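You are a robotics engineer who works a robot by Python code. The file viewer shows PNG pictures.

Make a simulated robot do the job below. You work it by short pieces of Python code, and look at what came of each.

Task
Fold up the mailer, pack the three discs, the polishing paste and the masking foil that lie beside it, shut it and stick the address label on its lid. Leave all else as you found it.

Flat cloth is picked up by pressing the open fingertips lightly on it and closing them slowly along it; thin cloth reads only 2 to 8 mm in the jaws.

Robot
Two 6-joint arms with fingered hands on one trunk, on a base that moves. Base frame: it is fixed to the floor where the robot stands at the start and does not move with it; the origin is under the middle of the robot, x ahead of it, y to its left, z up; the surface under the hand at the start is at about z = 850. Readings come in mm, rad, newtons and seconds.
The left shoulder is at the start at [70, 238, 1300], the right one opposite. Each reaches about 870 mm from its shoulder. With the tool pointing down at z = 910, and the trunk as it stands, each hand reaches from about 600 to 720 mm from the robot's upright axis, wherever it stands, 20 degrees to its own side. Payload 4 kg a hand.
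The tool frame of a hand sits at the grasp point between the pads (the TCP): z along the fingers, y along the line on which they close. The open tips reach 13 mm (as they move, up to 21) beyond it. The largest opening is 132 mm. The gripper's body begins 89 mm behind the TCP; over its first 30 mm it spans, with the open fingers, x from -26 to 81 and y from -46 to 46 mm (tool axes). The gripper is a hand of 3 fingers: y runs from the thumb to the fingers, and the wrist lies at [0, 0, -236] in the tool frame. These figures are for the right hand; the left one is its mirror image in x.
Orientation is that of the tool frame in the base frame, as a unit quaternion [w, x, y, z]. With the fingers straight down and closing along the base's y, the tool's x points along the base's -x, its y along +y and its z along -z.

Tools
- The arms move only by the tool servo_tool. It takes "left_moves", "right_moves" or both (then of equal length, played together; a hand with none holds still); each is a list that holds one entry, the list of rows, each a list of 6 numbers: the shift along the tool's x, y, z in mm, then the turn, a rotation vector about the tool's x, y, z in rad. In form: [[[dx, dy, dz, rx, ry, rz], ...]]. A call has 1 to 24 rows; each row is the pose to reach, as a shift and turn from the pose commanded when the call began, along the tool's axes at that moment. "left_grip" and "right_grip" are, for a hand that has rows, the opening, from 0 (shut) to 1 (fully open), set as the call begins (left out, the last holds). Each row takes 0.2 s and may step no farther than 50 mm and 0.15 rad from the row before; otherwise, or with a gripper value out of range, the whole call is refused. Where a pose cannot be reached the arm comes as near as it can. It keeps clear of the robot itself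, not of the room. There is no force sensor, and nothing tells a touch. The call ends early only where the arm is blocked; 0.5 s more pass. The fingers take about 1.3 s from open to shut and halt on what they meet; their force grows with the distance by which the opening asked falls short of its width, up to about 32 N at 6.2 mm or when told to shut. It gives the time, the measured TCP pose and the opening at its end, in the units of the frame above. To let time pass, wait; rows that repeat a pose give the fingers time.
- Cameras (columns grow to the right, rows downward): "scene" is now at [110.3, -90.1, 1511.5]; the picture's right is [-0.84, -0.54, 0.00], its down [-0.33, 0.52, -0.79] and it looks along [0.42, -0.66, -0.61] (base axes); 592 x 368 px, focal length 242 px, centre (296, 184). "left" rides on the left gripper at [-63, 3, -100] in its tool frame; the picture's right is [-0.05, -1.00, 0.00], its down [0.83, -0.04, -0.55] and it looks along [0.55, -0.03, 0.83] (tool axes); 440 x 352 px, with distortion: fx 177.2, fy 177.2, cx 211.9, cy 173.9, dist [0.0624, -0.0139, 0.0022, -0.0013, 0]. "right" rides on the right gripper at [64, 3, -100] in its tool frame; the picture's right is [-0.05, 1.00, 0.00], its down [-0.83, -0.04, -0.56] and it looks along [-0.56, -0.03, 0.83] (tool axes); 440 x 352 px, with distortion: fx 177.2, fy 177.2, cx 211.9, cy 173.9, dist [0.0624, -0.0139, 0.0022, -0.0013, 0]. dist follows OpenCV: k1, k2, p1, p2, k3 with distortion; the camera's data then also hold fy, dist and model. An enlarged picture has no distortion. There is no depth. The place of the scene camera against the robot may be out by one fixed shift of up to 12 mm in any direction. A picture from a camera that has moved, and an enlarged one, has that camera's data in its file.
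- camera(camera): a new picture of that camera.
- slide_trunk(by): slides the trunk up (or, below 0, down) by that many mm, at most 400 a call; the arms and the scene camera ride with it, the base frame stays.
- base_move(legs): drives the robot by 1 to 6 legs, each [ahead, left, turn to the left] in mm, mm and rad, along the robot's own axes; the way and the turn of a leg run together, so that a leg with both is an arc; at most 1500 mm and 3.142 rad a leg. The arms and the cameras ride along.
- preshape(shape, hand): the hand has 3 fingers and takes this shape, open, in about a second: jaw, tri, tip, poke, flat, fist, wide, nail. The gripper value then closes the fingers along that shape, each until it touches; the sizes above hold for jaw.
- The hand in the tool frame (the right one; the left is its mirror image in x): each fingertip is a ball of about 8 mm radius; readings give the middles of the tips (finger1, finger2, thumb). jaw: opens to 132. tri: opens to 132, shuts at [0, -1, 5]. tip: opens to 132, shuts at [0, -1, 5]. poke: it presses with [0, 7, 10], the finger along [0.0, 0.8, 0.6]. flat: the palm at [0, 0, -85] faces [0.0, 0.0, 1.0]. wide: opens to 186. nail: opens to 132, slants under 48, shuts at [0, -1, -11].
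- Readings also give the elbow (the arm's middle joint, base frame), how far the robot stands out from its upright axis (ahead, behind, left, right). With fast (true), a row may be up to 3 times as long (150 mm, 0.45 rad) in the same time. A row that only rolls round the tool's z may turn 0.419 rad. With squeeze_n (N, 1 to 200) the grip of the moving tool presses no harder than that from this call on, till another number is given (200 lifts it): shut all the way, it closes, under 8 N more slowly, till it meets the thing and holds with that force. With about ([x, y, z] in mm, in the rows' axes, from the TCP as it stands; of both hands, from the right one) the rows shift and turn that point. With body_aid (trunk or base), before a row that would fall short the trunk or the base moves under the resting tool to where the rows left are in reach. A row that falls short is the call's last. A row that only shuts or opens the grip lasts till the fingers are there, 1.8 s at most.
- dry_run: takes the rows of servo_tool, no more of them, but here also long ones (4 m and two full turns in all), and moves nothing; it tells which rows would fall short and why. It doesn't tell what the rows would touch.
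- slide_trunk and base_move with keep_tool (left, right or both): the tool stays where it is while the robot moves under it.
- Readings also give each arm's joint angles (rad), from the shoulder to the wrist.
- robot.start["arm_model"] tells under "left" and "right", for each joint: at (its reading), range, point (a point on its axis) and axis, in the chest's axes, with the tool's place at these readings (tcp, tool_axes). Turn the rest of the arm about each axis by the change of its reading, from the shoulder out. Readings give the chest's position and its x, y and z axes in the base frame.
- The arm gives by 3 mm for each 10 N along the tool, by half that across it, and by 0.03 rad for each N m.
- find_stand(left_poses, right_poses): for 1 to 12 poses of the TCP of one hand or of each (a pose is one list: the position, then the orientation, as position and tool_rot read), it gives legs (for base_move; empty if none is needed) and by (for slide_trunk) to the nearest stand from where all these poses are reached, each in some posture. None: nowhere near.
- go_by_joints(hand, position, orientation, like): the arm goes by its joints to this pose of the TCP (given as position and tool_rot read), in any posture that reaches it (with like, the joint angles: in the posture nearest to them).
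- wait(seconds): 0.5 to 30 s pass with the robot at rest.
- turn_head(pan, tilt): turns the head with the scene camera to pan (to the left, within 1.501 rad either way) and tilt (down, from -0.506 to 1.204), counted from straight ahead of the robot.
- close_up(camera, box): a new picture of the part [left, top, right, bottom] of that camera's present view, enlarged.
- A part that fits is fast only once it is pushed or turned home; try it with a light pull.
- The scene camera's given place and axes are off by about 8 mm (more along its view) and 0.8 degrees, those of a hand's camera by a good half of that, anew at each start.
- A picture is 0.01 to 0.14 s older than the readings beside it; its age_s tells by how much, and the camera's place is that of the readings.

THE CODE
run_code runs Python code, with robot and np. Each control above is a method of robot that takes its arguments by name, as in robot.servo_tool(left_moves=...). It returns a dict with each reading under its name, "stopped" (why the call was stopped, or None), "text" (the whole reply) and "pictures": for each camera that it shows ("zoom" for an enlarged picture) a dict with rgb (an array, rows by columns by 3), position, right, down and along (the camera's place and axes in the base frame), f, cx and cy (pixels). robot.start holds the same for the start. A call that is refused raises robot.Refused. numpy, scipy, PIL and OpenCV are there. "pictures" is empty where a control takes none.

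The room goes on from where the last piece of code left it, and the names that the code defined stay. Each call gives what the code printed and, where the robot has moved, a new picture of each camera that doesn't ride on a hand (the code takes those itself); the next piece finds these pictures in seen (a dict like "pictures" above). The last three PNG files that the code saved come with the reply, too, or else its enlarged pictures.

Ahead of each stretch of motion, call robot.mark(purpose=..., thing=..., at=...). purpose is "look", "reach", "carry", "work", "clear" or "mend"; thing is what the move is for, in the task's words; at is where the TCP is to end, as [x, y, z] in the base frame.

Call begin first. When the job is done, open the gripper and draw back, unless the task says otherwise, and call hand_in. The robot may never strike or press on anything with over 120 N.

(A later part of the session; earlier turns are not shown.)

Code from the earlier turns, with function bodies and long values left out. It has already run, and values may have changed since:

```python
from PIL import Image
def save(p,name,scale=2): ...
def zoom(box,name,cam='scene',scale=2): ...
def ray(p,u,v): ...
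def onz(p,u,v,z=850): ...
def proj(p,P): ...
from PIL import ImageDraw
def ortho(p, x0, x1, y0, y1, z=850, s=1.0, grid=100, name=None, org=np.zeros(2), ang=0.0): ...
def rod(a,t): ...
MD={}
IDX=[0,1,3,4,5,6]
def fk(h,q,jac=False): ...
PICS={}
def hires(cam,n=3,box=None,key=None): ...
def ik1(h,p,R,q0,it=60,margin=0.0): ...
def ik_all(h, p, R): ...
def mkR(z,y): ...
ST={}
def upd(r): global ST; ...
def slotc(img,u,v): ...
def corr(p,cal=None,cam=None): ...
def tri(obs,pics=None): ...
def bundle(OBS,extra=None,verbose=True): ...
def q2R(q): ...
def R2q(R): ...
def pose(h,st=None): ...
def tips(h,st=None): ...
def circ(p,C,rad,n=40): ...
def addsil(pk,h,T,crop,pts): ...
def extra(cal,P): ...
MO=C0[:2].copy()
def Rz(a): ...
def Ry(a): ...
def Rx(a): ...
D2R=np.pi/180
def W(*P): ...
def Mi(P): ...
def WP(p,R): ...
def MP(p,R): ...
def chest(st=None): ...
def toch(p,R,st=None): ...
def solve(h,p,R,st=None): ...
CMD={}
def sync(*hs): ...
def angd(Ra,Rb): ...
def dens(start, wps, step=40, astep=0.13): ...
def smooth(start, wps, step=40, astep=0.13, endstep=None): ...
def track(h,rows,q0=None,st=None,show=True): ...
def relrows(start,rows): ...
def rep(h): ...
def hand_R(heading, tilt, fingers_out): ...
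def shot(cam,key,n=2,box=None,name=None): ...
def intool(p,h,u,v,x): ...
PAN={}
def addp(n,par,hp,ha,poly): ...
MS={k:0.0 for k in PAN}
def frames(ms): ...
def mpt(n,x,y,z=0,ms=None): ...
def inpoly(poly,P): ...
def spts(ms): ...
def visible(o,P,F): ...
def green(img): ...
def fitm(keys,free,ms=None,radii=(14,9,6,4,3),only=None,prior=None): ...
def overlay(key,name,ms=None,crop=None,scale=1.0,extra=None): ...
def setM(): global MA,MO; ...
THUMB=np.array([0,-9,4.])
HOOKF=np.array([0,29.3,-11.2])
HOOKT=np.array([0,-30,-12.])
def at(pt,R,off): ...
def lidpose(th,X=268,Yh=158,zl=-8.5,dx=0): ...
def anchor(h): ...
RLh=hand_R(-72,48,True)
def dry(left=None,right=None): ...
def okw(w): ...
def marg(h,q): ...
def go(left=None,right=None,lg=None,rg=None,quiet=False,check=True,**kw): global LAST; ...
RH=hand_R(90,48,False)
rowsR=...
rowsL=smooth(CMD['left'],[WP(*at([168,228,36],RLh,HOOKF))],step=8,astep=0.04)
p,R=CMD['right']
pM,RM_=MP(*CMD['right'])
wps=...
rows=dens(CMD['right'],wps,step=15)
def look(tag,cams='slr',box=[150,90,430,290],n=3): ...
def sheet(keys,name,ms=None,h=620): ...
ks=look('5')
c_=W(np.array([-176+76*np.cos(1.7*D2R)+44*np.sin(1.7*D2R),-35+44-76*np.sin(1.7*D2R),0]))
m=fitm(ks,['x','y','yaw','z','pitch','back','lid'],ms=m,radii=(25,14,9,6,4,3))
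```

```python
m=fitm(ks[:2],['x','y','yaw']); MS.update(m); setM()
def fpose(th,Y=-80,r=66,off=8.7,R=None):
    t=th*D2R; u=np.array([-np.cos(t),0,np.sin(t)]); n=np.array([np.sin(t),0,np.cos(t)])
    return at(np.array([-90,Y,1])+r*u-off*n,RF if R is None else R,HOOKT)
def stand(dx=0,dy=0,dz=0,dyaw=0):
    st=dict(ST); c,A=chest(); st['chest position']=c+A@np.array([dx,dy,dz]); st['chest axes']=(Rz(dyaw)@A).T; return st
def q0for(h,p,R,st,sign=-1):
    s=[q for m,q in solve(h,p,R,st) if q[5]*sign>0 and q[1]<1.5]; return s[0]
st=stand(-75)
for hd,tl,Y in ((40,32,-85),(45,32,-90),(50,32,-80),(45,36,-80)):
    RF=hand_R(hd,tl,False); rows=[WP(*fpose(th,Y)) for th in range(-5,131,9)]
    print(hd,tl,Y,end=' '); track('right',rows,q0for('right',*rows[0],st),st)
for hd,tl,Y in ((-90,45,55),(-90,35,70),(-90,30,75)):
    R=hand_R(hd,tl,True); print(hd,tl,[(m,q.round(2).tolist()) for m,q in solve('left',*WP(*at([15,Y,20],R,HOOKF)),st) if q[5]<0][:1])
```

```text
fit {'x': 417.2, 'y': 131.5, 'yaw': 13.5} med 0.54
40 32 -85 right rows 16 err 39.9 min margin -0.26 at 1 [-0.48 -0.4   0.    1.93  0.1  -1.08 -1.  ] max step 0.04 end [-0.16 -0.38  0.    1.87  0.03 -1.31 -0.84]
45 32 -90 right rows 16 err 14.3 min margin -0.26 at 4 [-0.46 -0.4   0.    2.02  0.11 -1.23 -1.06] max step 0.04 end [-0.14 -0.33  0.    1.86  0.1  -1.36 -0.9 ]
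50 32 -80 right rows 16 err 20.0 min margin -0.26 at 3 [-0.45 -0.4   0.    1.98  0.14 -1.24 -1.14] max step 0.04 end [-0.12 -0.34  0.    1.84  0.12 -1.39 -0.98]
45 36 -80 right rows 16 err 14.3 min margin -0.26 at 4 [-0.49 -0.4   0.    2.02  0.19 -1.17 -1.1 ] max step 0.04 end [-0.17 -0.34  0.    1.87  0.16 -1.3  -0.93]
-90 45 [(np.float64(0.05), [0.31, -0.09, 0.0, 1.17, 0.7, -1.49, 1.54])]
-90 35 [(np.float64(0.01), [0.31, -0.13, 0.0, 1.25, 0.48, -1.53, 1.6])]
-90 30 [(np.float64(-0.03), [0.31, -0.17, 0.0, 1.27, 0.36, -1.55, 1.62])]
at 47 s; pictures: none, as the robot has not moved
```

```python
st=stand(-75)
for hd,tl,Y in ((55,47,-95),(55,50,-95),(60,48,-90)):
    RF=hand_R(hd,tl,False); rows=[WP(*fpose(th,Y)) for th in range(-5,131,9)]
    print(hd,tl,Y,end=' '); track('right',rows,q0for('right',*rows[0],st),st)
RF=hand_R(56,50,False)
anchor('left')
# where the hands will be after the step back: over the hold-down spot and over the front wall's edge
robot.mark(purpose='reach',thing='mailer front wall',at=W(-170,-80,100).round().tolist())
RLhold=hand_R(-90,45,True)
rowsR=smooth(CMD['right'],[WP(np.array([-165,-50,50.]),MP(*CMD['right'])[1]),WP(np.array([-105,-90,105.]),RF)],step=30)
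rowsL=smooth(CMD['left'],[WP(*at([100,70,75],RLhold,HOOKF))],step=30)
track('right',rowsR); track('left',rowsL)
go(left=rowsL,right=rowsR)
upd(robot.preshape(shape='nail',hand='right')); print(ST['right_fingertips'])
upd(robot.base_move(legs=[[-75,0,0]])); print(ST['robot x, y, heading'],ST['chest position']); anchor('left'); anchor('right'); rep('left'); rep('right')
```

```text
55 47 -95 right rows 16 err 0.0 min margin 0.01 at 8 [-0.4  -0.13  0.    2.03  0.61 -1.22 -1.14] max step 0.04 end [-0.18 -0.11  0.    1.85  0.6  -1.23 -1.08]
55 50 -95 right rows 16 err 0.0 min margin 0.05 at 8 [-0.42 -0.09  0.    2.02  0.69 -1.17 -1.16] max step 0.04 end [-0.2  -0.08  0.    1.84  0.69 -1.19 -1.11]
60 48 -90 right rows 16 err 0.0 min margin 0.03 at 8 [-0.37 -0.11  0.    2.    0.67 -1.26 -1.2 ] max step 0.04 end [-0.15 -0.09  0.    1.82  0.67 -1.27 -1.15]
right rows 6 err 0.0 min margin 0.05 at 0 [-0.53 -0.09  0.    1.99  0.76 -1.51 -1.66] max step 0.11 end [-0.66  0.    0.    2.25  0.77 -1.15 -1.14]
left rows 7 err 0.0 min margin 0.08 at 6 [ 0.33 -0.06  0.    1.33  0.73 -1.62  1.65] max step 0.07 end [ 0.33 -0.06  0.    1.33  0.73 -1.62  1.65]
left t 48.6 M pos [98.7 39.5 87.1] err [-1.3 -1.9 -0.7] rot err [0.001, 0.004, -0.002] w 40.4 tips [[110.6, 68.2, 74.4], [86.6, 68.0, 74.4], [98.5, 26.7, 116.9]]
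right t 48.6 M pos [-104.6  -91.5  104.3] err [ 0.4 -1.5 -0.7] rot err [0.007, -0.001, 0.005] w 0.0 tips [[-113.7, -83.4, 102.1], [-92.6, -95.0, 102.3], [-104.1, -91.2, 102.4]]
[[12.3, 68.7, 7.1], [-11.1, 68.4, 7.0], [0.2, -68.4, 6.7]]
[-58.1, 16.6, 0.233] [-61.2, 13.1, 1400.6]
left t 51.1 M pos [22.4 40.3 88.8] err [0. 0. 0.] rot err [0.0, 0.0, 0.0] w 40.4 tips [[34.3, 68.9, 76.1], [10.3, 68.8, 76.0], [22.1, 27.5, 118.6]]
right t 51.1 M pos [-180.7  -89.7  104.7] err [0. 0. 0.] rot err [0.0, 0.0, 0.0] w 131.1 tips [[-161.2, -39.3, 157.9], [-141.6, -52.9, 158.3], [-204.8, -126.9, 44.2]]
at 51 s; pictures: scene
```

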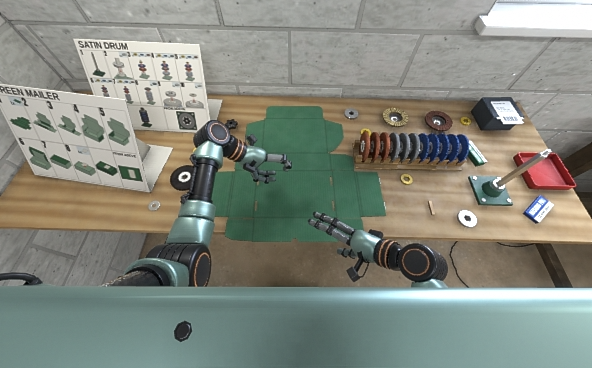

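```python
robot.mark(purpose='reach',thing='mailer front wall',at=W(fpose(-9,-95,r=95)[0]).round().tolist())
rowsR=smooth(CMD['right'],[WP(*at([-195,-100,20],RF,HOOKT)),WP(*at([-186,-97,-10],RF,HOOKT))],step=8)
rowsL=smooth(CMD['left'],[WP(*at([15,57,27],RLhold,HOOKF))],step=7)+[WP(*at([15,57,z],RLhold,HOOKF)) for z in (24,21,19)]
track('right',rowsR); track('left',rowsL)
go(left=rowsL,right=rowsR,rg=42/132)
upd(robot.wait(seconds=0.5)); rep('left'); rep('right'); print(ST['left_fingertips'],ST['right_fingertips'],ST['chest position'])
ks=look('6',box=[170,80,420,290])
m=fitm(ks,['x','y','yaw'])
sheet(['L6','R6'],'a.png',m)
```

```text
right rows 13 err 0.0 min margin 0.07 at 10 [-0.59 -0.07  0.    1.94  0.82 -1.   -1.36] max step 0.03 end [-0.56 -0.07  0.    1.88  0.83 -0.98 -1.39]
left rows 11 err 0.0 min margin 0.06 at 7 [ 0.31 -0.08  0.    1.19  0.71 -1.5   1.55] max step 0.03 end [ 0.32 -0.08  0.    1.16  0.71 -1.48  1.53]
left t 54.1 M pos [18.6 30.3 32. ] err [3.6 1.9 0.2] rot err [0.005, 0.004, 0.001] w 40.4 tips [[29.8, 58.3, 20.4], [7.0, 58.2, 20.2], [18.4, 17.4, 61.8]]
right t 54.1 M pos [-169.3  -73.8    4.9] err [ 0.7 -0.4 -0.4] rot err [-0.001, -0.002, 0.005] w 41.4 tips [[-173.9, -59.0, 33.8], [-154.1, -71.4, 34.7], [-184.6, -97.6, -10.3]]
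left t 54.6 M pos [18.6 30.3 32. ] err [3.6 1.9 0.2] rot err [0.005, 0.004, 0.001] w 40.4 tips [[29.8, 58.3, 20.4], [7.0, 58.2, 20.2], [18.4, 17.4, 61.8]]
right t 54.6 M pos [-169.5  -73.9    5. ] err [ 0.6 -0.5 -0.3] rot err [-0.003, -0.001, 0.006] w 41.4 tips [[-174.0, -59.0, 33.9], [-154.2, -71.4, 34.8], [-184.7, -97.8, -10.1]]
[[-11.3, 28.0, -11.5], [11.5, 28.2, -11.2], [0.3, -30.1, -12.1]] [[12.0, 28.5, -11.1], [-11.4, 29.6, -11.1], [-0.5, -29.8, -11.9]] [-61.0, 14.1, 1400.9]
fit {'x': 417.2, 'y': 133.0, 'yaw': 13.9} med 0.51
at 55 s; pictures: scene, a.png
```

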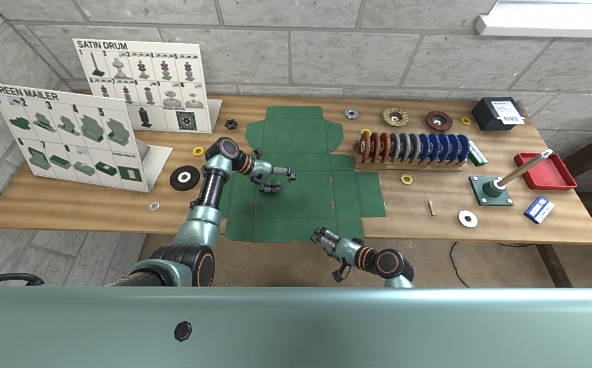

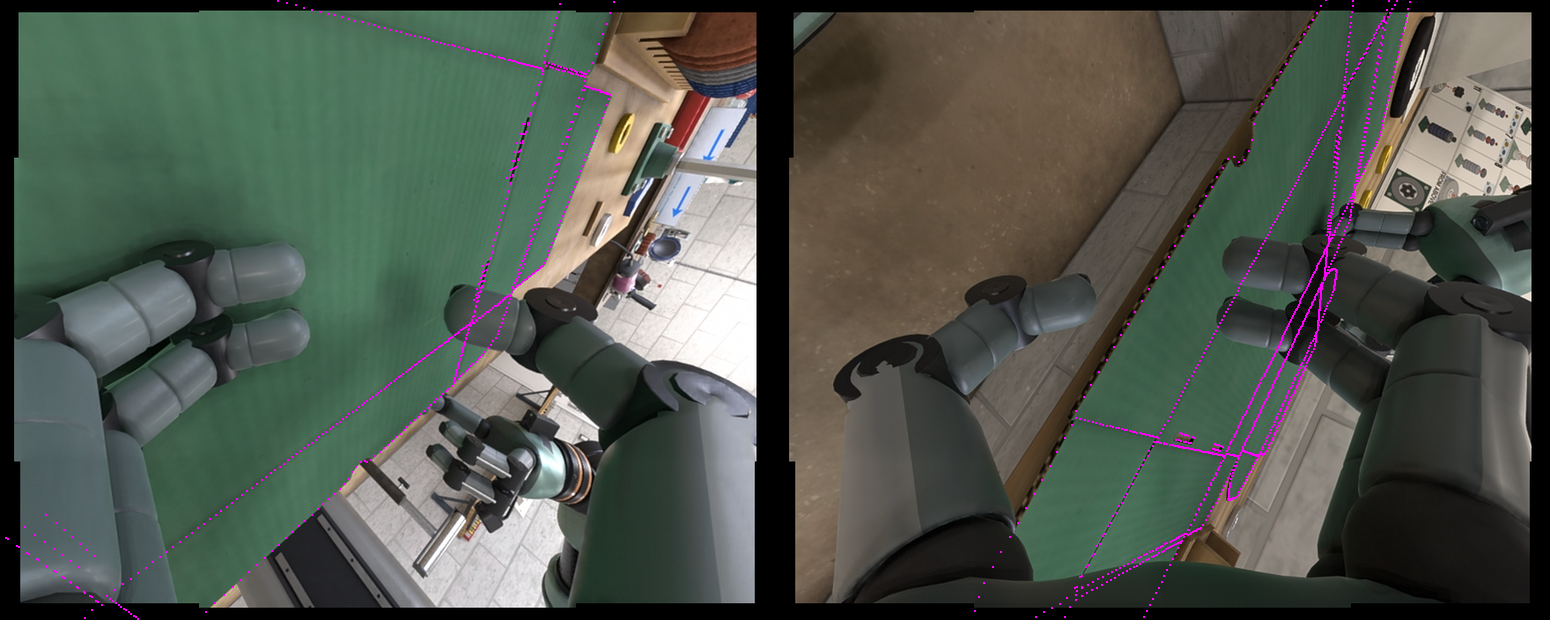

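```python
pl,Rl=CMD['left']
robot.mark(purpose='work',thing='mailer front wall',at=W(fpose(112,-95)[0]).round().tolist())
rowsR=[WP(*at([-172,-96,-10],RF,HOOKT)),WP(*at([-160,-95,-10],RF,HOOKT))]+[WP(*fpose(th,-95,r=69 if th<15 else 66)) for th in (4,12,22,32,42,52,62,72,82,92,102,112)]
rowsL=[(pl-[0,0,2],Rl),(pl-[0,0,4],Rl)]
go(left=rowsL,right=rowsR)
print(ST['left_fingertips'],ST['right_fingertips'])
ks=look('7',box=[170,80,420,290])
m=dict(MS); m.update(front=112)
m=fitm(ks,['x','y','yaw','front','feL','feR'],ms=m)
sheet(['S7','L7'],'a.png',m)
```

```text
left t 57.9 M pos [22.  27.8 33.1] err [ 7.  -0.6  5.3] rot err [0.012, -0.011, -0.002] w 42.1 tips [[34.1, 55.8, 19.8], [10.2, 56.0, 19.4], [21.3, 14.7, 62.8]]
right t 57.9 M pos [-56.8 -72.6  80.9] err [ 0.6 -1.2  0.2] rot err [0.002, 0.003, 0.002] w 40.7 tips [[-61.2, -57.8, 109.9], [-41.4, -70.3, 110.7], [-72.1, -95.5, 68.6]]
[[-11.9, 29.4, -10.0], [12.0, 29.6, -10.0], [0.3, -30.1, -12.1]] [[12.0, 28.5, -11.1], [-11.4, 29.6, -11.1], [-0.1, -27.1, -13.1]]
fit {'x': 428.5, 'y': 130.9, 'yaw': 18.2, 'front': 101.1, 'feL': -0.9, 'feR': -11.4} med 0.69
at 58 s; pictures: scene, a.png
```

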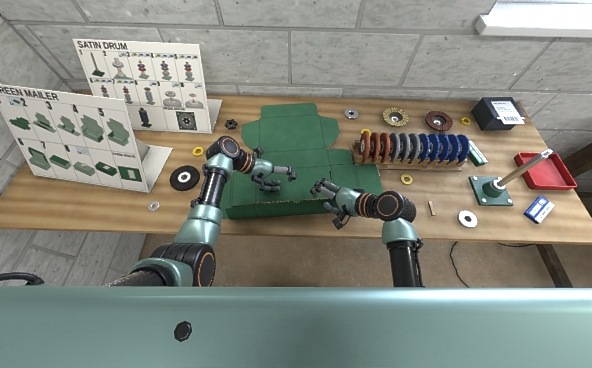

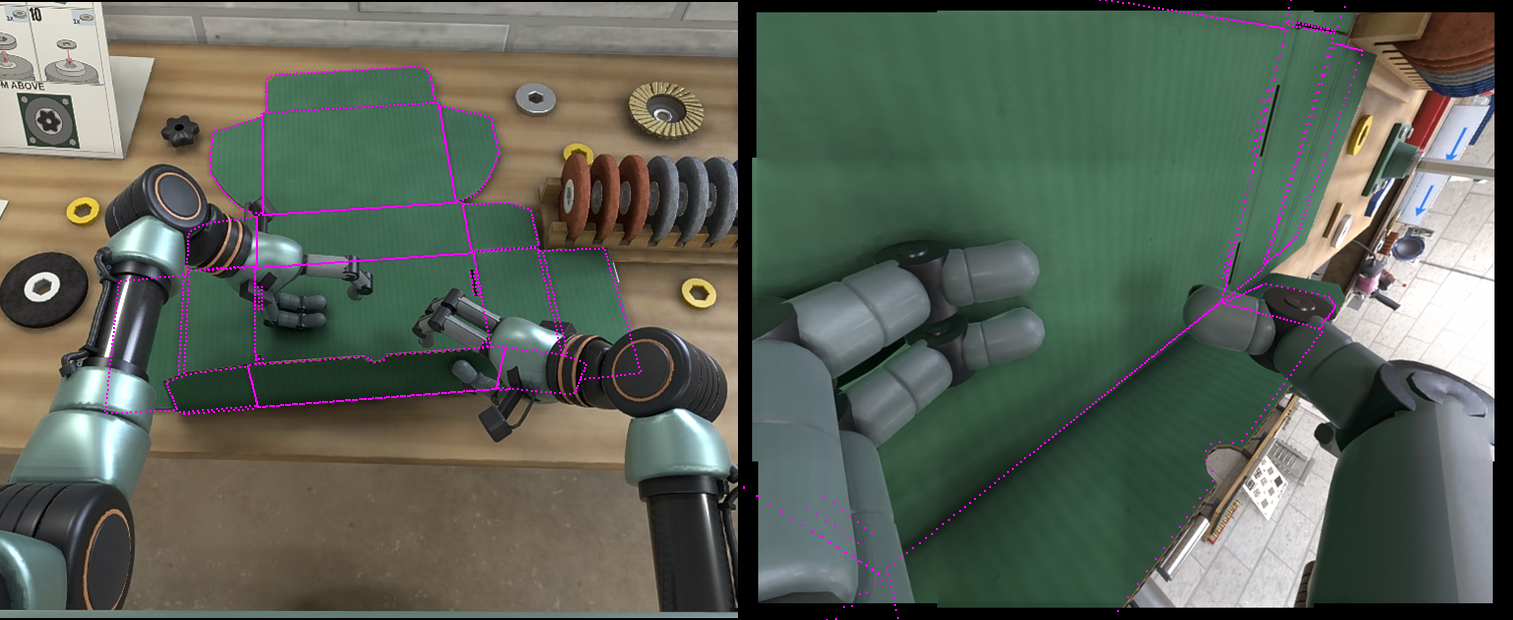

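```python
m7=fitm(ks,['x','y','yaw','z','pitch','roll','front','feL','feR'],ms=m)
robot.mark(purpose='work',thing='mailer front wall',at=W(fpose(62,-95)[0]).round().tolist())
go(right=[WP(*fpose(th,-95)) for th in (100,88,76,64)]); rep('left')
print(ST['left_fingertips'],ST['right_fingertips'])
ks=look('8',box=[170,80,420,290])
m=dict(m7); m.update(front=80,feR=0,feL=0,roll=0,pitch=0,z=851.5)
m=fitm(ks,['x','y','yaw','z','pitch','roll','front'],ms=m,radii=(25,14,9,6,4,3))
sheet(['S8','R8'],'a.png',m)
```

```text
fit {'x': 427.5, 'y': 132.9, 'yaw': 17.9, 'z': 852.8, 'pitch': 0.1, 'roll': -1.5, 'front': 100.5, 'feL': -0.2, 'feR': -8.5} med 0.56
right t 59.2 M pos [-108.9  -71.4   71.4] err [ 1.9 -0.  -0.4] rot err [-0.0, -0.001, 0.002] w 41.6 tips [[-113.4, -56.6, 100.4], [-93.6, -69.0, 101.2], [-124.4, -95.5, 54.7]]
left t 59.2 M pos [21.9 28.2 32.7] err [ 6.9 -0.1  4.9] rot err [0.01, -0.008, -0.006] w 41.9 tips [[34.1, 57.1, 20.0], [9.6, 56.8, 19.8], [21.3, 15.2, 62.4]]
[[-12.0, 29.6, -11.1], [12.5, 29.3, -10.8], [0.3, -30.1, -12.1]] [[12.0, 28.5, -11.1], [-11.4, 29.6, -11.1], [-0.5, -31.2, -11.2]]
fit {'x': 428.0, 'y': 133.6, 'yaw': 17.8, 'z': 853.3, 'pitch': -0.3, 'roll': -1.3, 'front': 68.0} med 0.56
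at 59 s; pictures: scene, a.png
```

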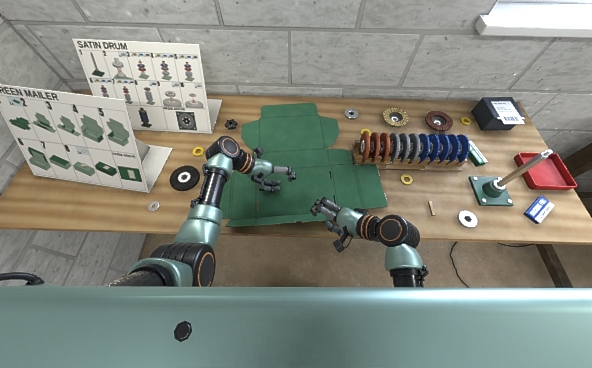

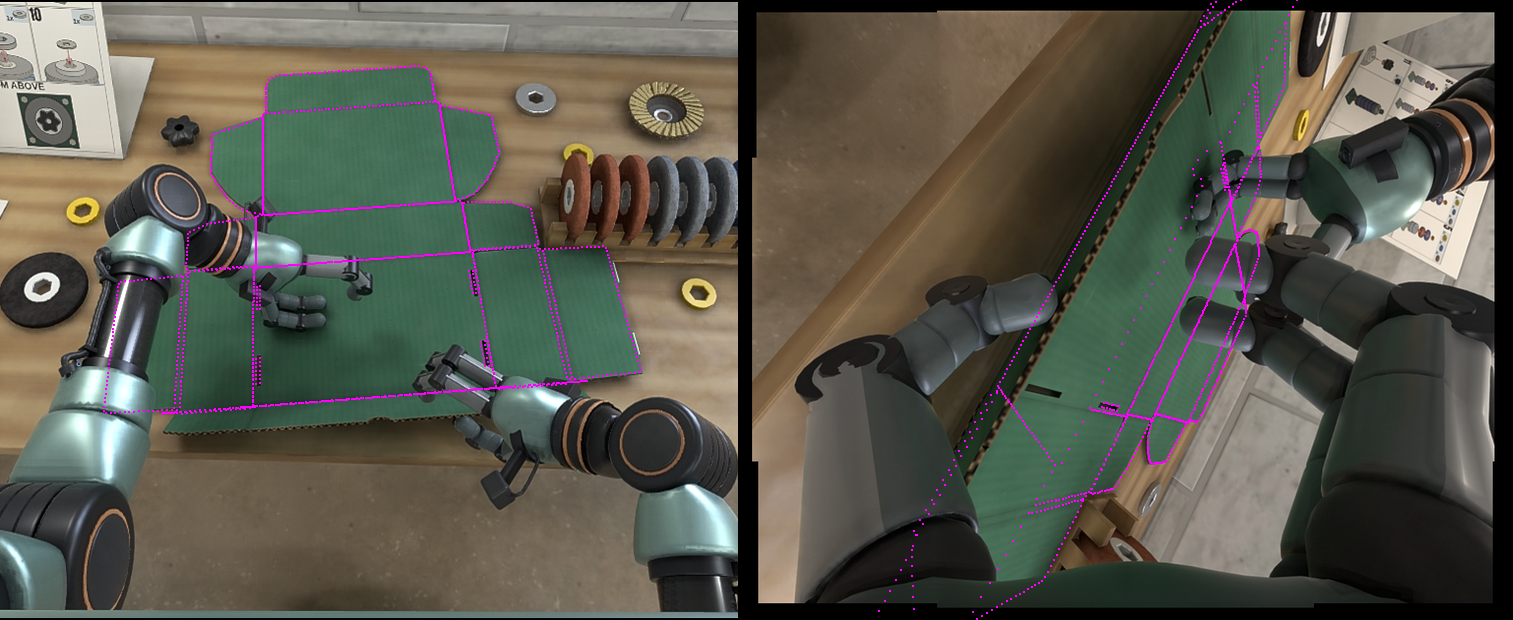

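```python
m.update(front=48)
m=fitm(ks,['x','y','yaw','z','pitch','roll','front'],ms=m,radii=(9,6,4,3)); 
m=fitm(ks,['x','y','yaw','z','pitch','roll','front','ouR','ouL','back'],ms=m,radii=(6,4,3))
F=frames(m); R_,t_=F['front']; print('thumb in wall frame',R_.T@(tips('right')[2]-t_))
z1=zoom([180,120,290,200],'z1.png',cam='right',scale=2)
z2=zoom([325,135,424,196],'z2.png',scale=2)
```

```text
fit {'x': 427.9, 'y': 133.5, 'yaw': 17.7, 'z': 853.3, 'pitch': -0.3, 'roll': -1.3, 'front': 50.1} med 0.56
fit {'x': 428.0, 'y': 133.8, 'yaw': 17.6, 'z': 853.1, 'pitch': 0.1, 'roll': -1.2, 'front': 50.9, 'ouR': 1.3, 'ouL': 1.3, 'back': -0.6} med 0.57
thumb in wall frame [-161.47  -86.31   -8.62]
at 59 s; pictures: z1.png, z2.png
```

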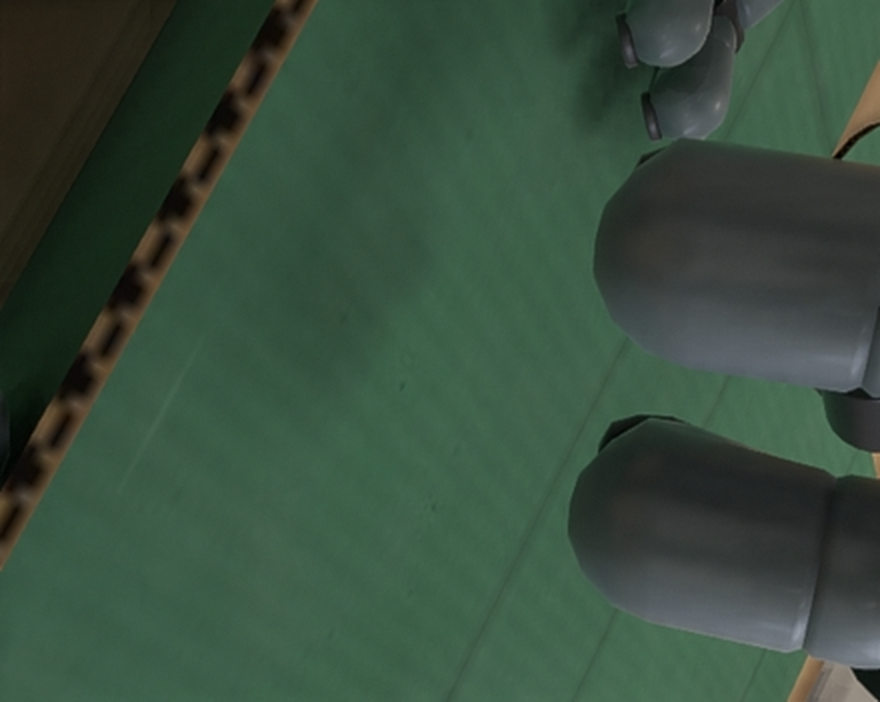

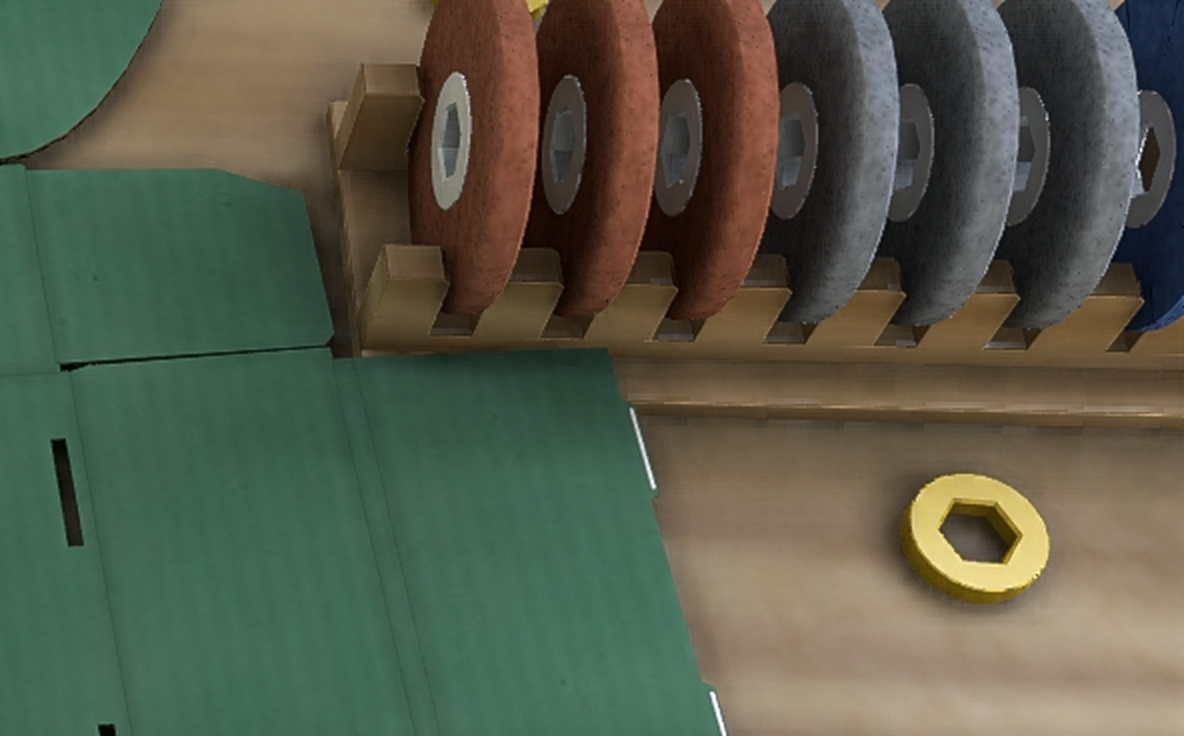

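```python
MS.update(m); setM()
RF=MP(*CMD['right'])[1]
def fpose(th,Y=-86,r=68,off=10,R=None,z0=5):
    t=th*D2R; u=np.array([-np.cos(t),0,np.sin(t)]); n=np.array([np.sin(t),0,np.cos(t)])
    return at(np.array([-90,Y,z0])+r*u-off*n,RF if R is None else R,HOOKT)
robot.mark(purpose='work',thing='mailer front wall',at=W(fpose(24)[0]).round().tolist())
go(right=[WP(*fpose(th,r=71)) for th in (42,33,24)]); rep('left')
print(ST['left_fingertips'],ST['right_fingertips'])
ks=look('9',box=[170,80,420,290])
best=None
for a0 in (25,35,45):
    m=dict(MS); m.update(front=a0); m=fitm(['R9','L9'],['front'],ms=m,radii=(14,9,6,4,3),only=['front','feL','feR'])
m=fitm(ks,['x','y','yaw','z','pitch','roll','front'],ms=m,radii=(6,4,3))
F=frames(m); R_,t_=F['front']; print('thumb in wall frame',R_.T@(tips('right')[2]-t_))
sheet(['S9','R9'],'a.png',m)
```

```text
right t 60.6 M pos [-140.7  -64.9   41.2] err [ 0.7 -1.3  1.2] rot err [-0.0, -0.001, 0.002] w 41.3 tips [[-144.1, -49.8, 70.2], [-125.2, -63.7, 71.0], [-158.6, -88.0, 26.3]]
left t 60.6 M pos [12.5 27.  32.9] err [ 6.4 -1.3  5.1] rot err [0.01, -0.008, -0.006] w 41.9 tips [[26.8, 54.9, 20.2], [2.3, 56.3, 20.0], [11.0, 14.0, 62.6]]
[[-12.0, 29.6, -11.1], [12.5, 29.3, -10.8], [0.3, -30.1, -12.1]] [[12.0, 28.5, -11.1], [-11.4, 29.6, -11.1], [-0.1, -30.2, -12.8]]
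fit {'front': 33.9} med 1.00
fit {'front': 36.1} med 1.00
fit {'front': 45.2} med 1.00
fit {'x': 427.9, 'y': 134.1, 'yaw': 17.7, 'z': 853.7, 'pitch': 0.2, 'roll': -1.0, 'front': 45.3} med 0.55
thumb in wall frame [-153.64  -88.64  -33.5 ]
at 61 s; pictures: scene, a.png
```

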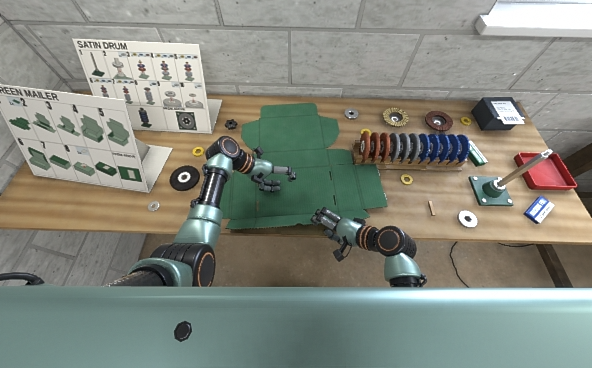

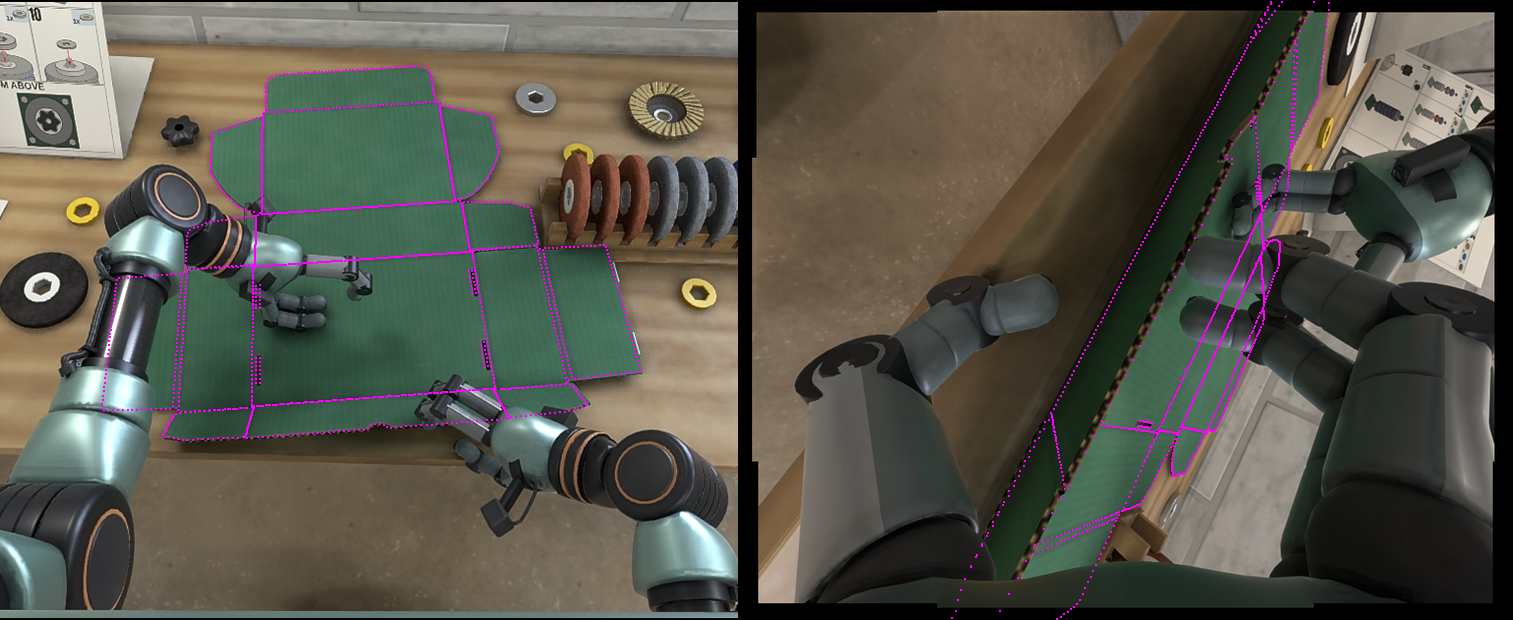

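```python
m9=dict(m)
m6=dict(MS); m6.update(x=417.2,y=133,yaw=13.9,z=851.5,pitch=0,roll=0,front=0,ouR=0,ouL=0,back=0)
for kk in (['S6','L6','R6'],['S6','L6'],['S5','L5']):
    fitm(kk,['x','y','yaw','z','pitch','roll','ouR','ouL','back'],ms=m6,radii=(6,4,3))
for kk in (['S9','L9','R9'],['S9','L9']):
    fitm(kk,['x','y','yaw','z','pitch','roll','ouR','inR','ouL','back','front'],ms=m9,radii=(6,4,3))
a=PICS['L6']['rgb']; b=PICS['L9']['rgb']
Image.fromarray(np.hstack([a[:450,400:],b[:450,400:]])).resize((1632,765),Image.LANCZOS).save('a.png')
print(ST['left_joint angles'],PICS['L6']['state']['left_joint angles'],ST['chest position'],PICS['L6']['state']['chest position'],ST['chest axes'],PICS['L6']['state']['chest axes'])
```

```text
fit {'x': 417.1, 'y': 133.0, 'yaw': 13.9, 'z': 851.6, 'pitch': 0.1, 'roll': -0.1, 'ouR': -0.2, 'ouL': 0.4, 'back': -0.2} med 0.54
fit {'x': 417.0, 'y': 133.4, 'yaw': 13.8, 'z': 852.1, 'pitch': 0.3, 'roll': -0.1, 'ouR': -0.1, 'ouL': 2.6, 'back': -0.6} med 0.52
fit {'x': 417.0, 'y': 132.7, 'yaw': 13.7, 'z': 851.6, 'pitch': 0.1, 'roll': 0.1, 'ouR': 1.1, 'ouL': 1.5, 'back': 0.1} med 0.56
fit {'x': 428.0, 'y': 134.0, 'yaw': 17.7, 'z': 853.8, 'pitch': 0.2, 'roll': -0.8, 'ouR': 0.8, 'inR': 2.3, 'ouL': 0.9, 'back': -0.6, 'front': 45.2} med 0.52
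fit {'x': 428.0, 'y': 134.0, 'yaw': 17.7, 'z': 854.2, 'pitch': 0.4, 'roll': -1.0, 'ouR': 0.7, 'inR': 1.6, 'ouL': 2.8, 'back': -0.7, 'front': 45.7} med 0.51
[0.321, -0.086, 0.0, 1.169, 0.696, -1.484, 1.531] [0.312, -0.082, 0.0, 1.175, 0.705, -1.489, 1.541] [-60.5, 13.7, 1400.9] [-61.0, 14.1, 1400.9] [[0.973, 0.2307, -0.0009], [-0.2307, 0.973, 0.0005], [0.001, -0.0003, 1.0]] [[0.973, 0.2307, -0.0007], [-0.2307, 0.973, 0.0001], [0.0007, 0.0001, 1.0]]
at 61 s; pictures: a.png
```

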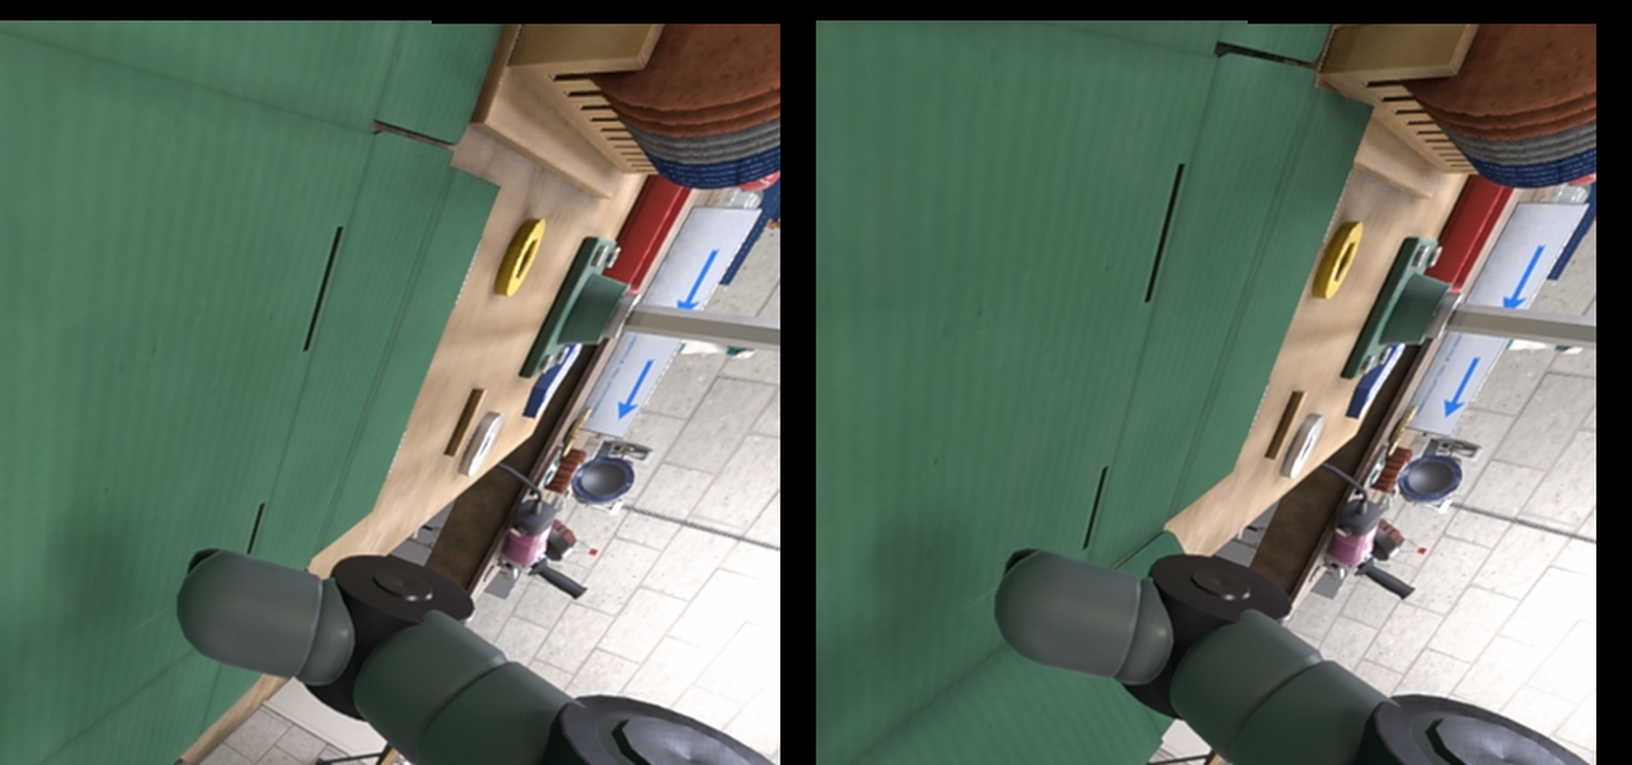

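```python
MS.update(m9); setM()
def fpath(th):
    f=np.clip((th-60)/90,0,1); R=hand_R(52+30*f,50-4*f,False)
    return WP(*fpose(th,Y=-86+14*f,r=68-8*f,off=10+10*np.clip((th-100)/60,0,1),R=R,z0=4))
rows=[fpath(th) for th in (38,52,66,80,94,108,120,132,143,153,162,168)]
track('right',rows)
robot.mark(purpose='work',thing='mailer front wall',at=rows[-1][0].round().tolist())
go(right=rows); rep('left'); print(ST['left_fingertips'],ST['right_fingertips'])
ks=look('10',box=[170,80,420,290])
m=dict(MS); m.update(front=163)
m=fitm(ks,['x','y','yaw','z','pitch','roll','front'],ms=m,radii=(14,9,6,4,3))
sheet(['S10','L10'],'a.png',m)
```

```text
right rows 12 err 0.0 min margin 0.06 at 1 [-0.4  -0.08  0.    1.98  0.72 -1.16 -1.18] max step 0.09 end [ 0.16 -0.06  0.    1.41  0.74 -1.52 -1.51]
right t 63.5 M pos [-38.  -42.5  58.3] err [-6.6  0.3  9. ] rot err [-0.025, 0.014, -0.019] w 38.2 tips [[-47.6, -28.2, 86.3], [-24.4, -31.2, 86.8], [-41.8, -69.5, 51.7]]
left t 63.5 M pos [ 6.6 28.4 32.1] err [0.6 0.4 4.3] rot err [0.004, -0.013, -0.003] w 42.4 tips [[21.1, 56.5, 18.6], [-3.2, 58.0, 19.2], [5.0, 15.6, 61.9]]
[[-12.2, 30.3, -10.8], [12.2, 29.4, -11.1], [0.3, -30.1, -12.1]] [[12.0, 28.5, -11.1], [-11.4, 29.6, -11.1], [-0.6, -24.1, -14.4]]
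fit {'x': 435.6, 'y': 139.2, 'yaw': 15.5, 'z': 852.0, 'pitch': 0.3, 'roll': -0.2, 'front': 149.1} med 0.72
at 63 s; pictures: scene, a.png
```

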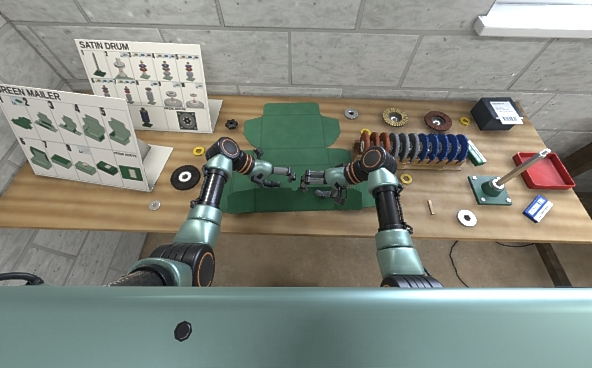

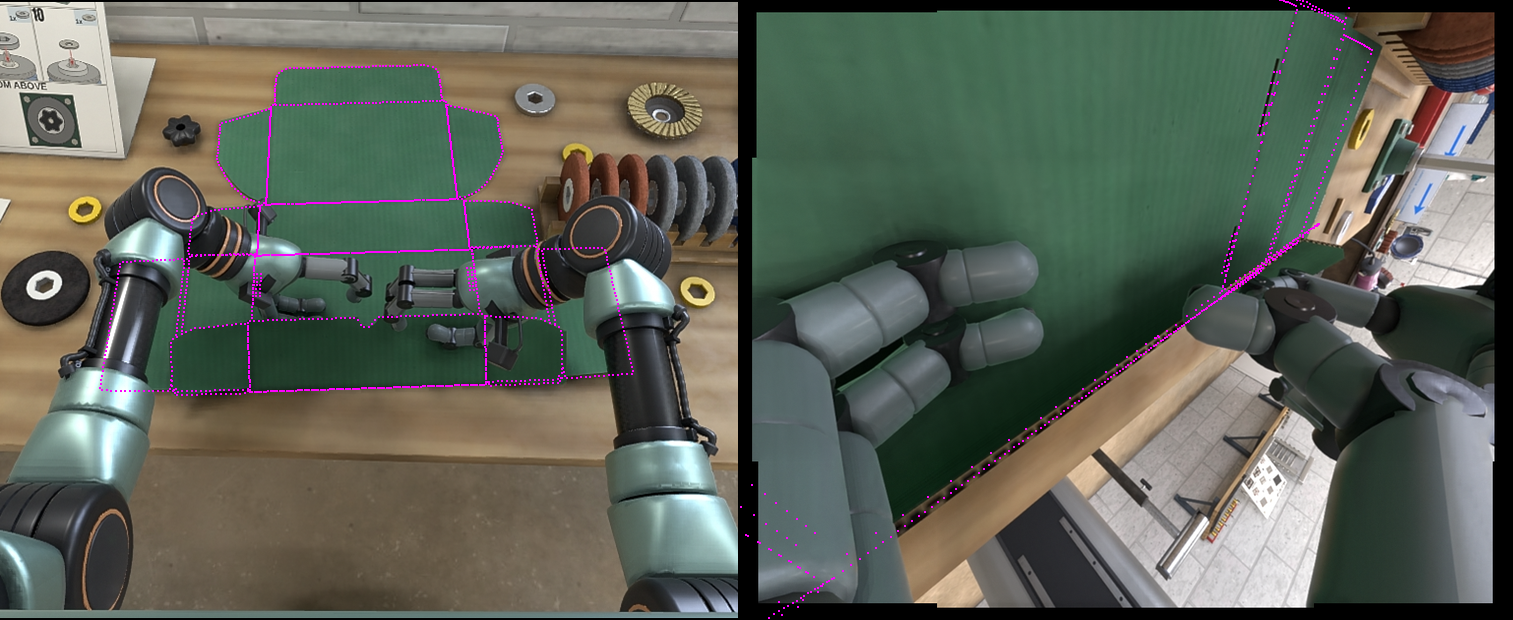

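```python
MS.update(m); setM()
def fpath2(th):
    f=np.clip((th-60)/90,0,1); R=hand_R(54+30*f,50-4*f,False)
    return WP(*fpose(th,Y=-86+10*f,r=68-8*f,off=10+10*np.clip((th-100)/60,0,1),R=R,z0=3))
rows=[fpath2(th) for th in (146,134,121,108,95,83,72)]
track('right',rows)
robot.mark(purpose='work',thing='mailer front wall',at=rows[-1][0].round().tolist())
go(right=rows); rep('left'); print(ST['left_fingertips'],ST['right_fingertips'])
ks=look('11',box=[170,80,420,290])
for a0 in (72,82,92):
    m=dict(MS); m.update(front=a0); m=fitm(ks,['front'],ms=m,radii=(14,9,6,4,3),only=['front','feL','feR'])
m=fitm(ks,['x','y','yaw','z','pitch','roll','front'],ms=m,radii=(6,4,3))
F=frames(m); R_,t_=F['front']; print('thumb in wall frame',R_.T@(tips('right')[2]-t_))
sheet(['S11','R11'],'a.png',m)
```

```text
right rows 7 err 0.0 min margin 0.04 at 6 [-0.29 -0.1   0.    1.93  0.69 -1.26 -1.18] max step 0.09 end [-0.29 -0.1   0.    1.93  0.69 -1.26 -1.18]
right t 65.8 M pos [-102.6  -59.7   78.7] err [2.4 0.7 0.1] rot err [-0.003, 0.001, 0.005] w 41.8 tips [[-107.5, -44.7, 107.5], [-87.2, -56.4, 108.4], [-117.5, -83.7, 64.0]]
left t 65.8 M pos [-0.8 25.9 31. ] err [3.  0.6 3.2] rot err [0.013, 0.002, 0.003] w 41.3 tips [[12.5, 53.8, 18.1], [-12.1, 55.1, 19.0], [-1.4, 12.8, 60.7]]
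[[-12.4, 29.3, -10.5], [12.2, 29.0, -11.5], [0.3, -30.1, -12.1]] [[12.0, 28.5, -11.1], [-11.4, 29.6, -11.1], [0.0, -29.6, -11.8]]
fit {'front': 74.5} med 1.00
fit {'front': 74.5} med 1.00
fit {'front': 97.7} med 1.00
fit {'x': 436.2, 'y': 140.3, 'yaw': 15.2, 'z': 851.9, 'pitch': -0.1, 'roll': -0.8, 'front': 98.9} med 0.57
thumb in wall frame [-145.71  -86.03  -37.01]
at 66 s; pictures: scene, a.png
```

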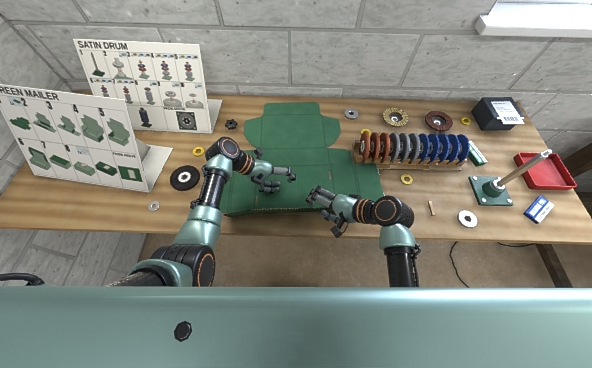

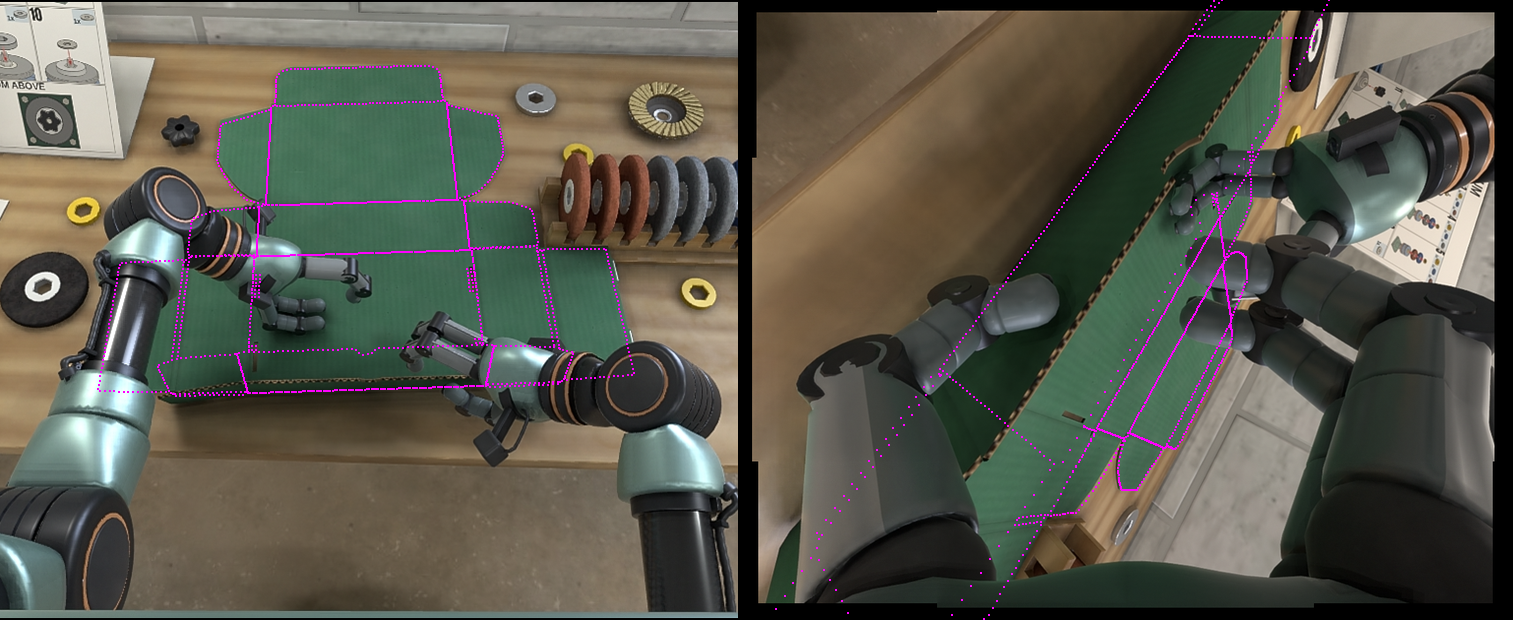

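```python
m['front']=74.5; m=fitm(ks,['x','y','yaw','z','pitch','roll','front'],ms=m,radii=(6,4,3)); MS.update(m); setM()
def chain(shape,w):
    # one finger: base, k1, k2, tip as (y,z)
    if shape=='nail' and w<=50:
        yt=w/2+8.6; return [(33,-98),(62-(41-w)*0.33,-49),(yt+22,-19),(yt,-11.3)]
    f=np.clip(w/132,0,1); yt=w/2+8.5 if w>0 else 0
    return [(33,-98),(42+13*f,-47),(20+48*f,-17),(yt,4.5)]
def spheres(h,shape,w):
    sg=1 if h=='right' else -1; out=[]; ch=chain(shape,w)
    for nm,x,s in (('f1',12*sg,1),('f2',-12*sg,1),('th',0,-1)):
        P=[np.array([x,s*y,z],float) for y,z in ch]; rad=[11,10.5,9.3,8.2]
        for i in range(3):
            n=int(np.linalg.norm(P[i+1]-P[i])/7)+1
            for t in np.arange(n)/n: out.append((nm+'pmd'[i],P[i]+(P[i+1]-P[i])*t,rad[i]+(rad[i+1]-rad[i])*t))
        out.append((nm+'tip',P[3],8.2))
    for y in (-20,0,20):
        for z in (-112,-130): out.append(('palm',np.array([0,y,z],float),28))
    out+= [('cam',np.array([66*sg,3,-104.]),17),('cam',np.array([45*sg,3,-125.]),12),('blk',np.array([-52*sg,0,-140.]),22)]
    out+= [('wrist',np.array([0,0,z],float),38) for z in (-160,-190)]+[('wrist',np.array([0,0,-236.]),52)]
    return [o[0] for o in out],np.array([o[1] for o in out]),np.array([o[2] for o in out])
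def pdist(n,F,C):
    R,t=F[n]; L=(C-t)@R; poly=PAN[n]['poly']; d2=np.full(len(C),1e9)
    for a,b in zip(poly,np.roll(poly,-1,0)):
        ab=b-a; s=np.clip(((L[:,:2]-a)@ab)/(ab@ab),0,1); d2=np.minimum(d2,((L[:,:2]-a-s[:,None]*ab)**2).sum(1))
    d2[inpoly(poly,L)]=0
    return np.sqrt(d2+(L[:,2]+0.5)**2)-1.2
M0=(np.array([414.5,138.0]),13.62*D2R)   # first mailer frame, used as the table frame
def T0(P): return (np.array(P,float)-np.r_[M0[0],850])@Rz(M0[1])
def T0i(P): return np.array(P,float)@Rz(M0[1]).T+np.r_[M0[0],850]
BOXES={'table':([-143,-930,-30],[480,1100,0]),'rack':([103,-625,0],[213,-226,45]),'wheels':([105,-625,0],[212,-245,118]),'knob':([272,227,0],[324,279,32]),
 'ring1':([160,256,0],[200,296,8]),'black':([-10,325,0],[95,430,16]),'plac1':([255,312,0],[440,760,275]),'plac2':([-20,480,0],[215,940,275]),'wall':([485,-2000,-850],[600,2000,900]),'spindle':([-5,-690,0],[25,-660,230])}
def bdist(b,C):
    L=T0(C); lo,hi=np.array(b[0],float),np.array(b[1],float); d=np.maximum(lo-L,L-hi); return np.linalg.norm(np.maximum(d,0),axis=1)+np.minimum(d.max(1),0)
def clear(h,pR,shape,w,ms=None,lim=12,other=None,skip=()):
    nm,C,r_=spheres(h,shape,w); C=pR[0]+C@pR[1].T; F=frames(ms or MS); out=[]
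    for n in PAN:
        d=pdist(n,F,C)-r_; i=d.argmin()
        if d[i]<lim and n not in skip: out.append((round(float(d[i]),1),nm[i],n))
    for n,b in BOXES.items():
        d=bdist(b,C)-r_; i=d.argmin()
        if d[i]<lim and n not in skip: out.append((round(float(d[i]),1),nm[i],n))
    if other:
        n2,C2,r2=spheres('left' if h=='right' else 'right',other[1],other[2]); C2=other[0][0]+C2@other[0][1].T
        d=np.linalg.norm(C[:,None]-C2[None],axis=2)-r_[:,None]-r2[None]; i,j=np.unravel_index(d.argmin(),d.shape)
        if d[i,j]<lim+15: out.append((round(float(d[i,j]),1),nm[i],'hand:'+n2[j]))
    return sorted(out)
print(clear('left',pose('left'),'nail',41),clear('right',pose('right'),'nail',41))
def showhand(key,name,hs):
    p=corr(PICS[key]); im=Image.fromarray(p['rgb']); im=im.resize((im.width*2,im.height*2),Image.LANCZOS); d=ImageDraw.Draw(im)
    for h,shape,w in hs:
        nm,C,r_=spheres(h,shape,w); pp,R=pose(h,p['state'])
        for c_,rr in zip(pp+C@R.T,r_): d.line([tuple(2*x) for x in circ(p,c_,rr,20)],fill='yellow')
    im.crop((150,250,1450,950)).save(name)
showhand('S11','a.png',[('left','nail',41),('right','nail',41)])
print(T0(np.r_[MO,850]),Mi(ST['chest position']))
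```

```text
fit {'x': 436.7, 'y': 140.2, 'yaw': 15.2, 'z': 851.5, 'pitch': -0.0, 'roll': -0.9, 'front': 73.3} med 0.54
[(-1.4, 'f1d', 'base'), (-0.4, 'f1d', 'table')] [(-0.6, 'thtip', 'front')]
[22.09 -3.04  0.  ] [-513.63    8.45  549.6 ]
at 66 s; pictures: a.png
```

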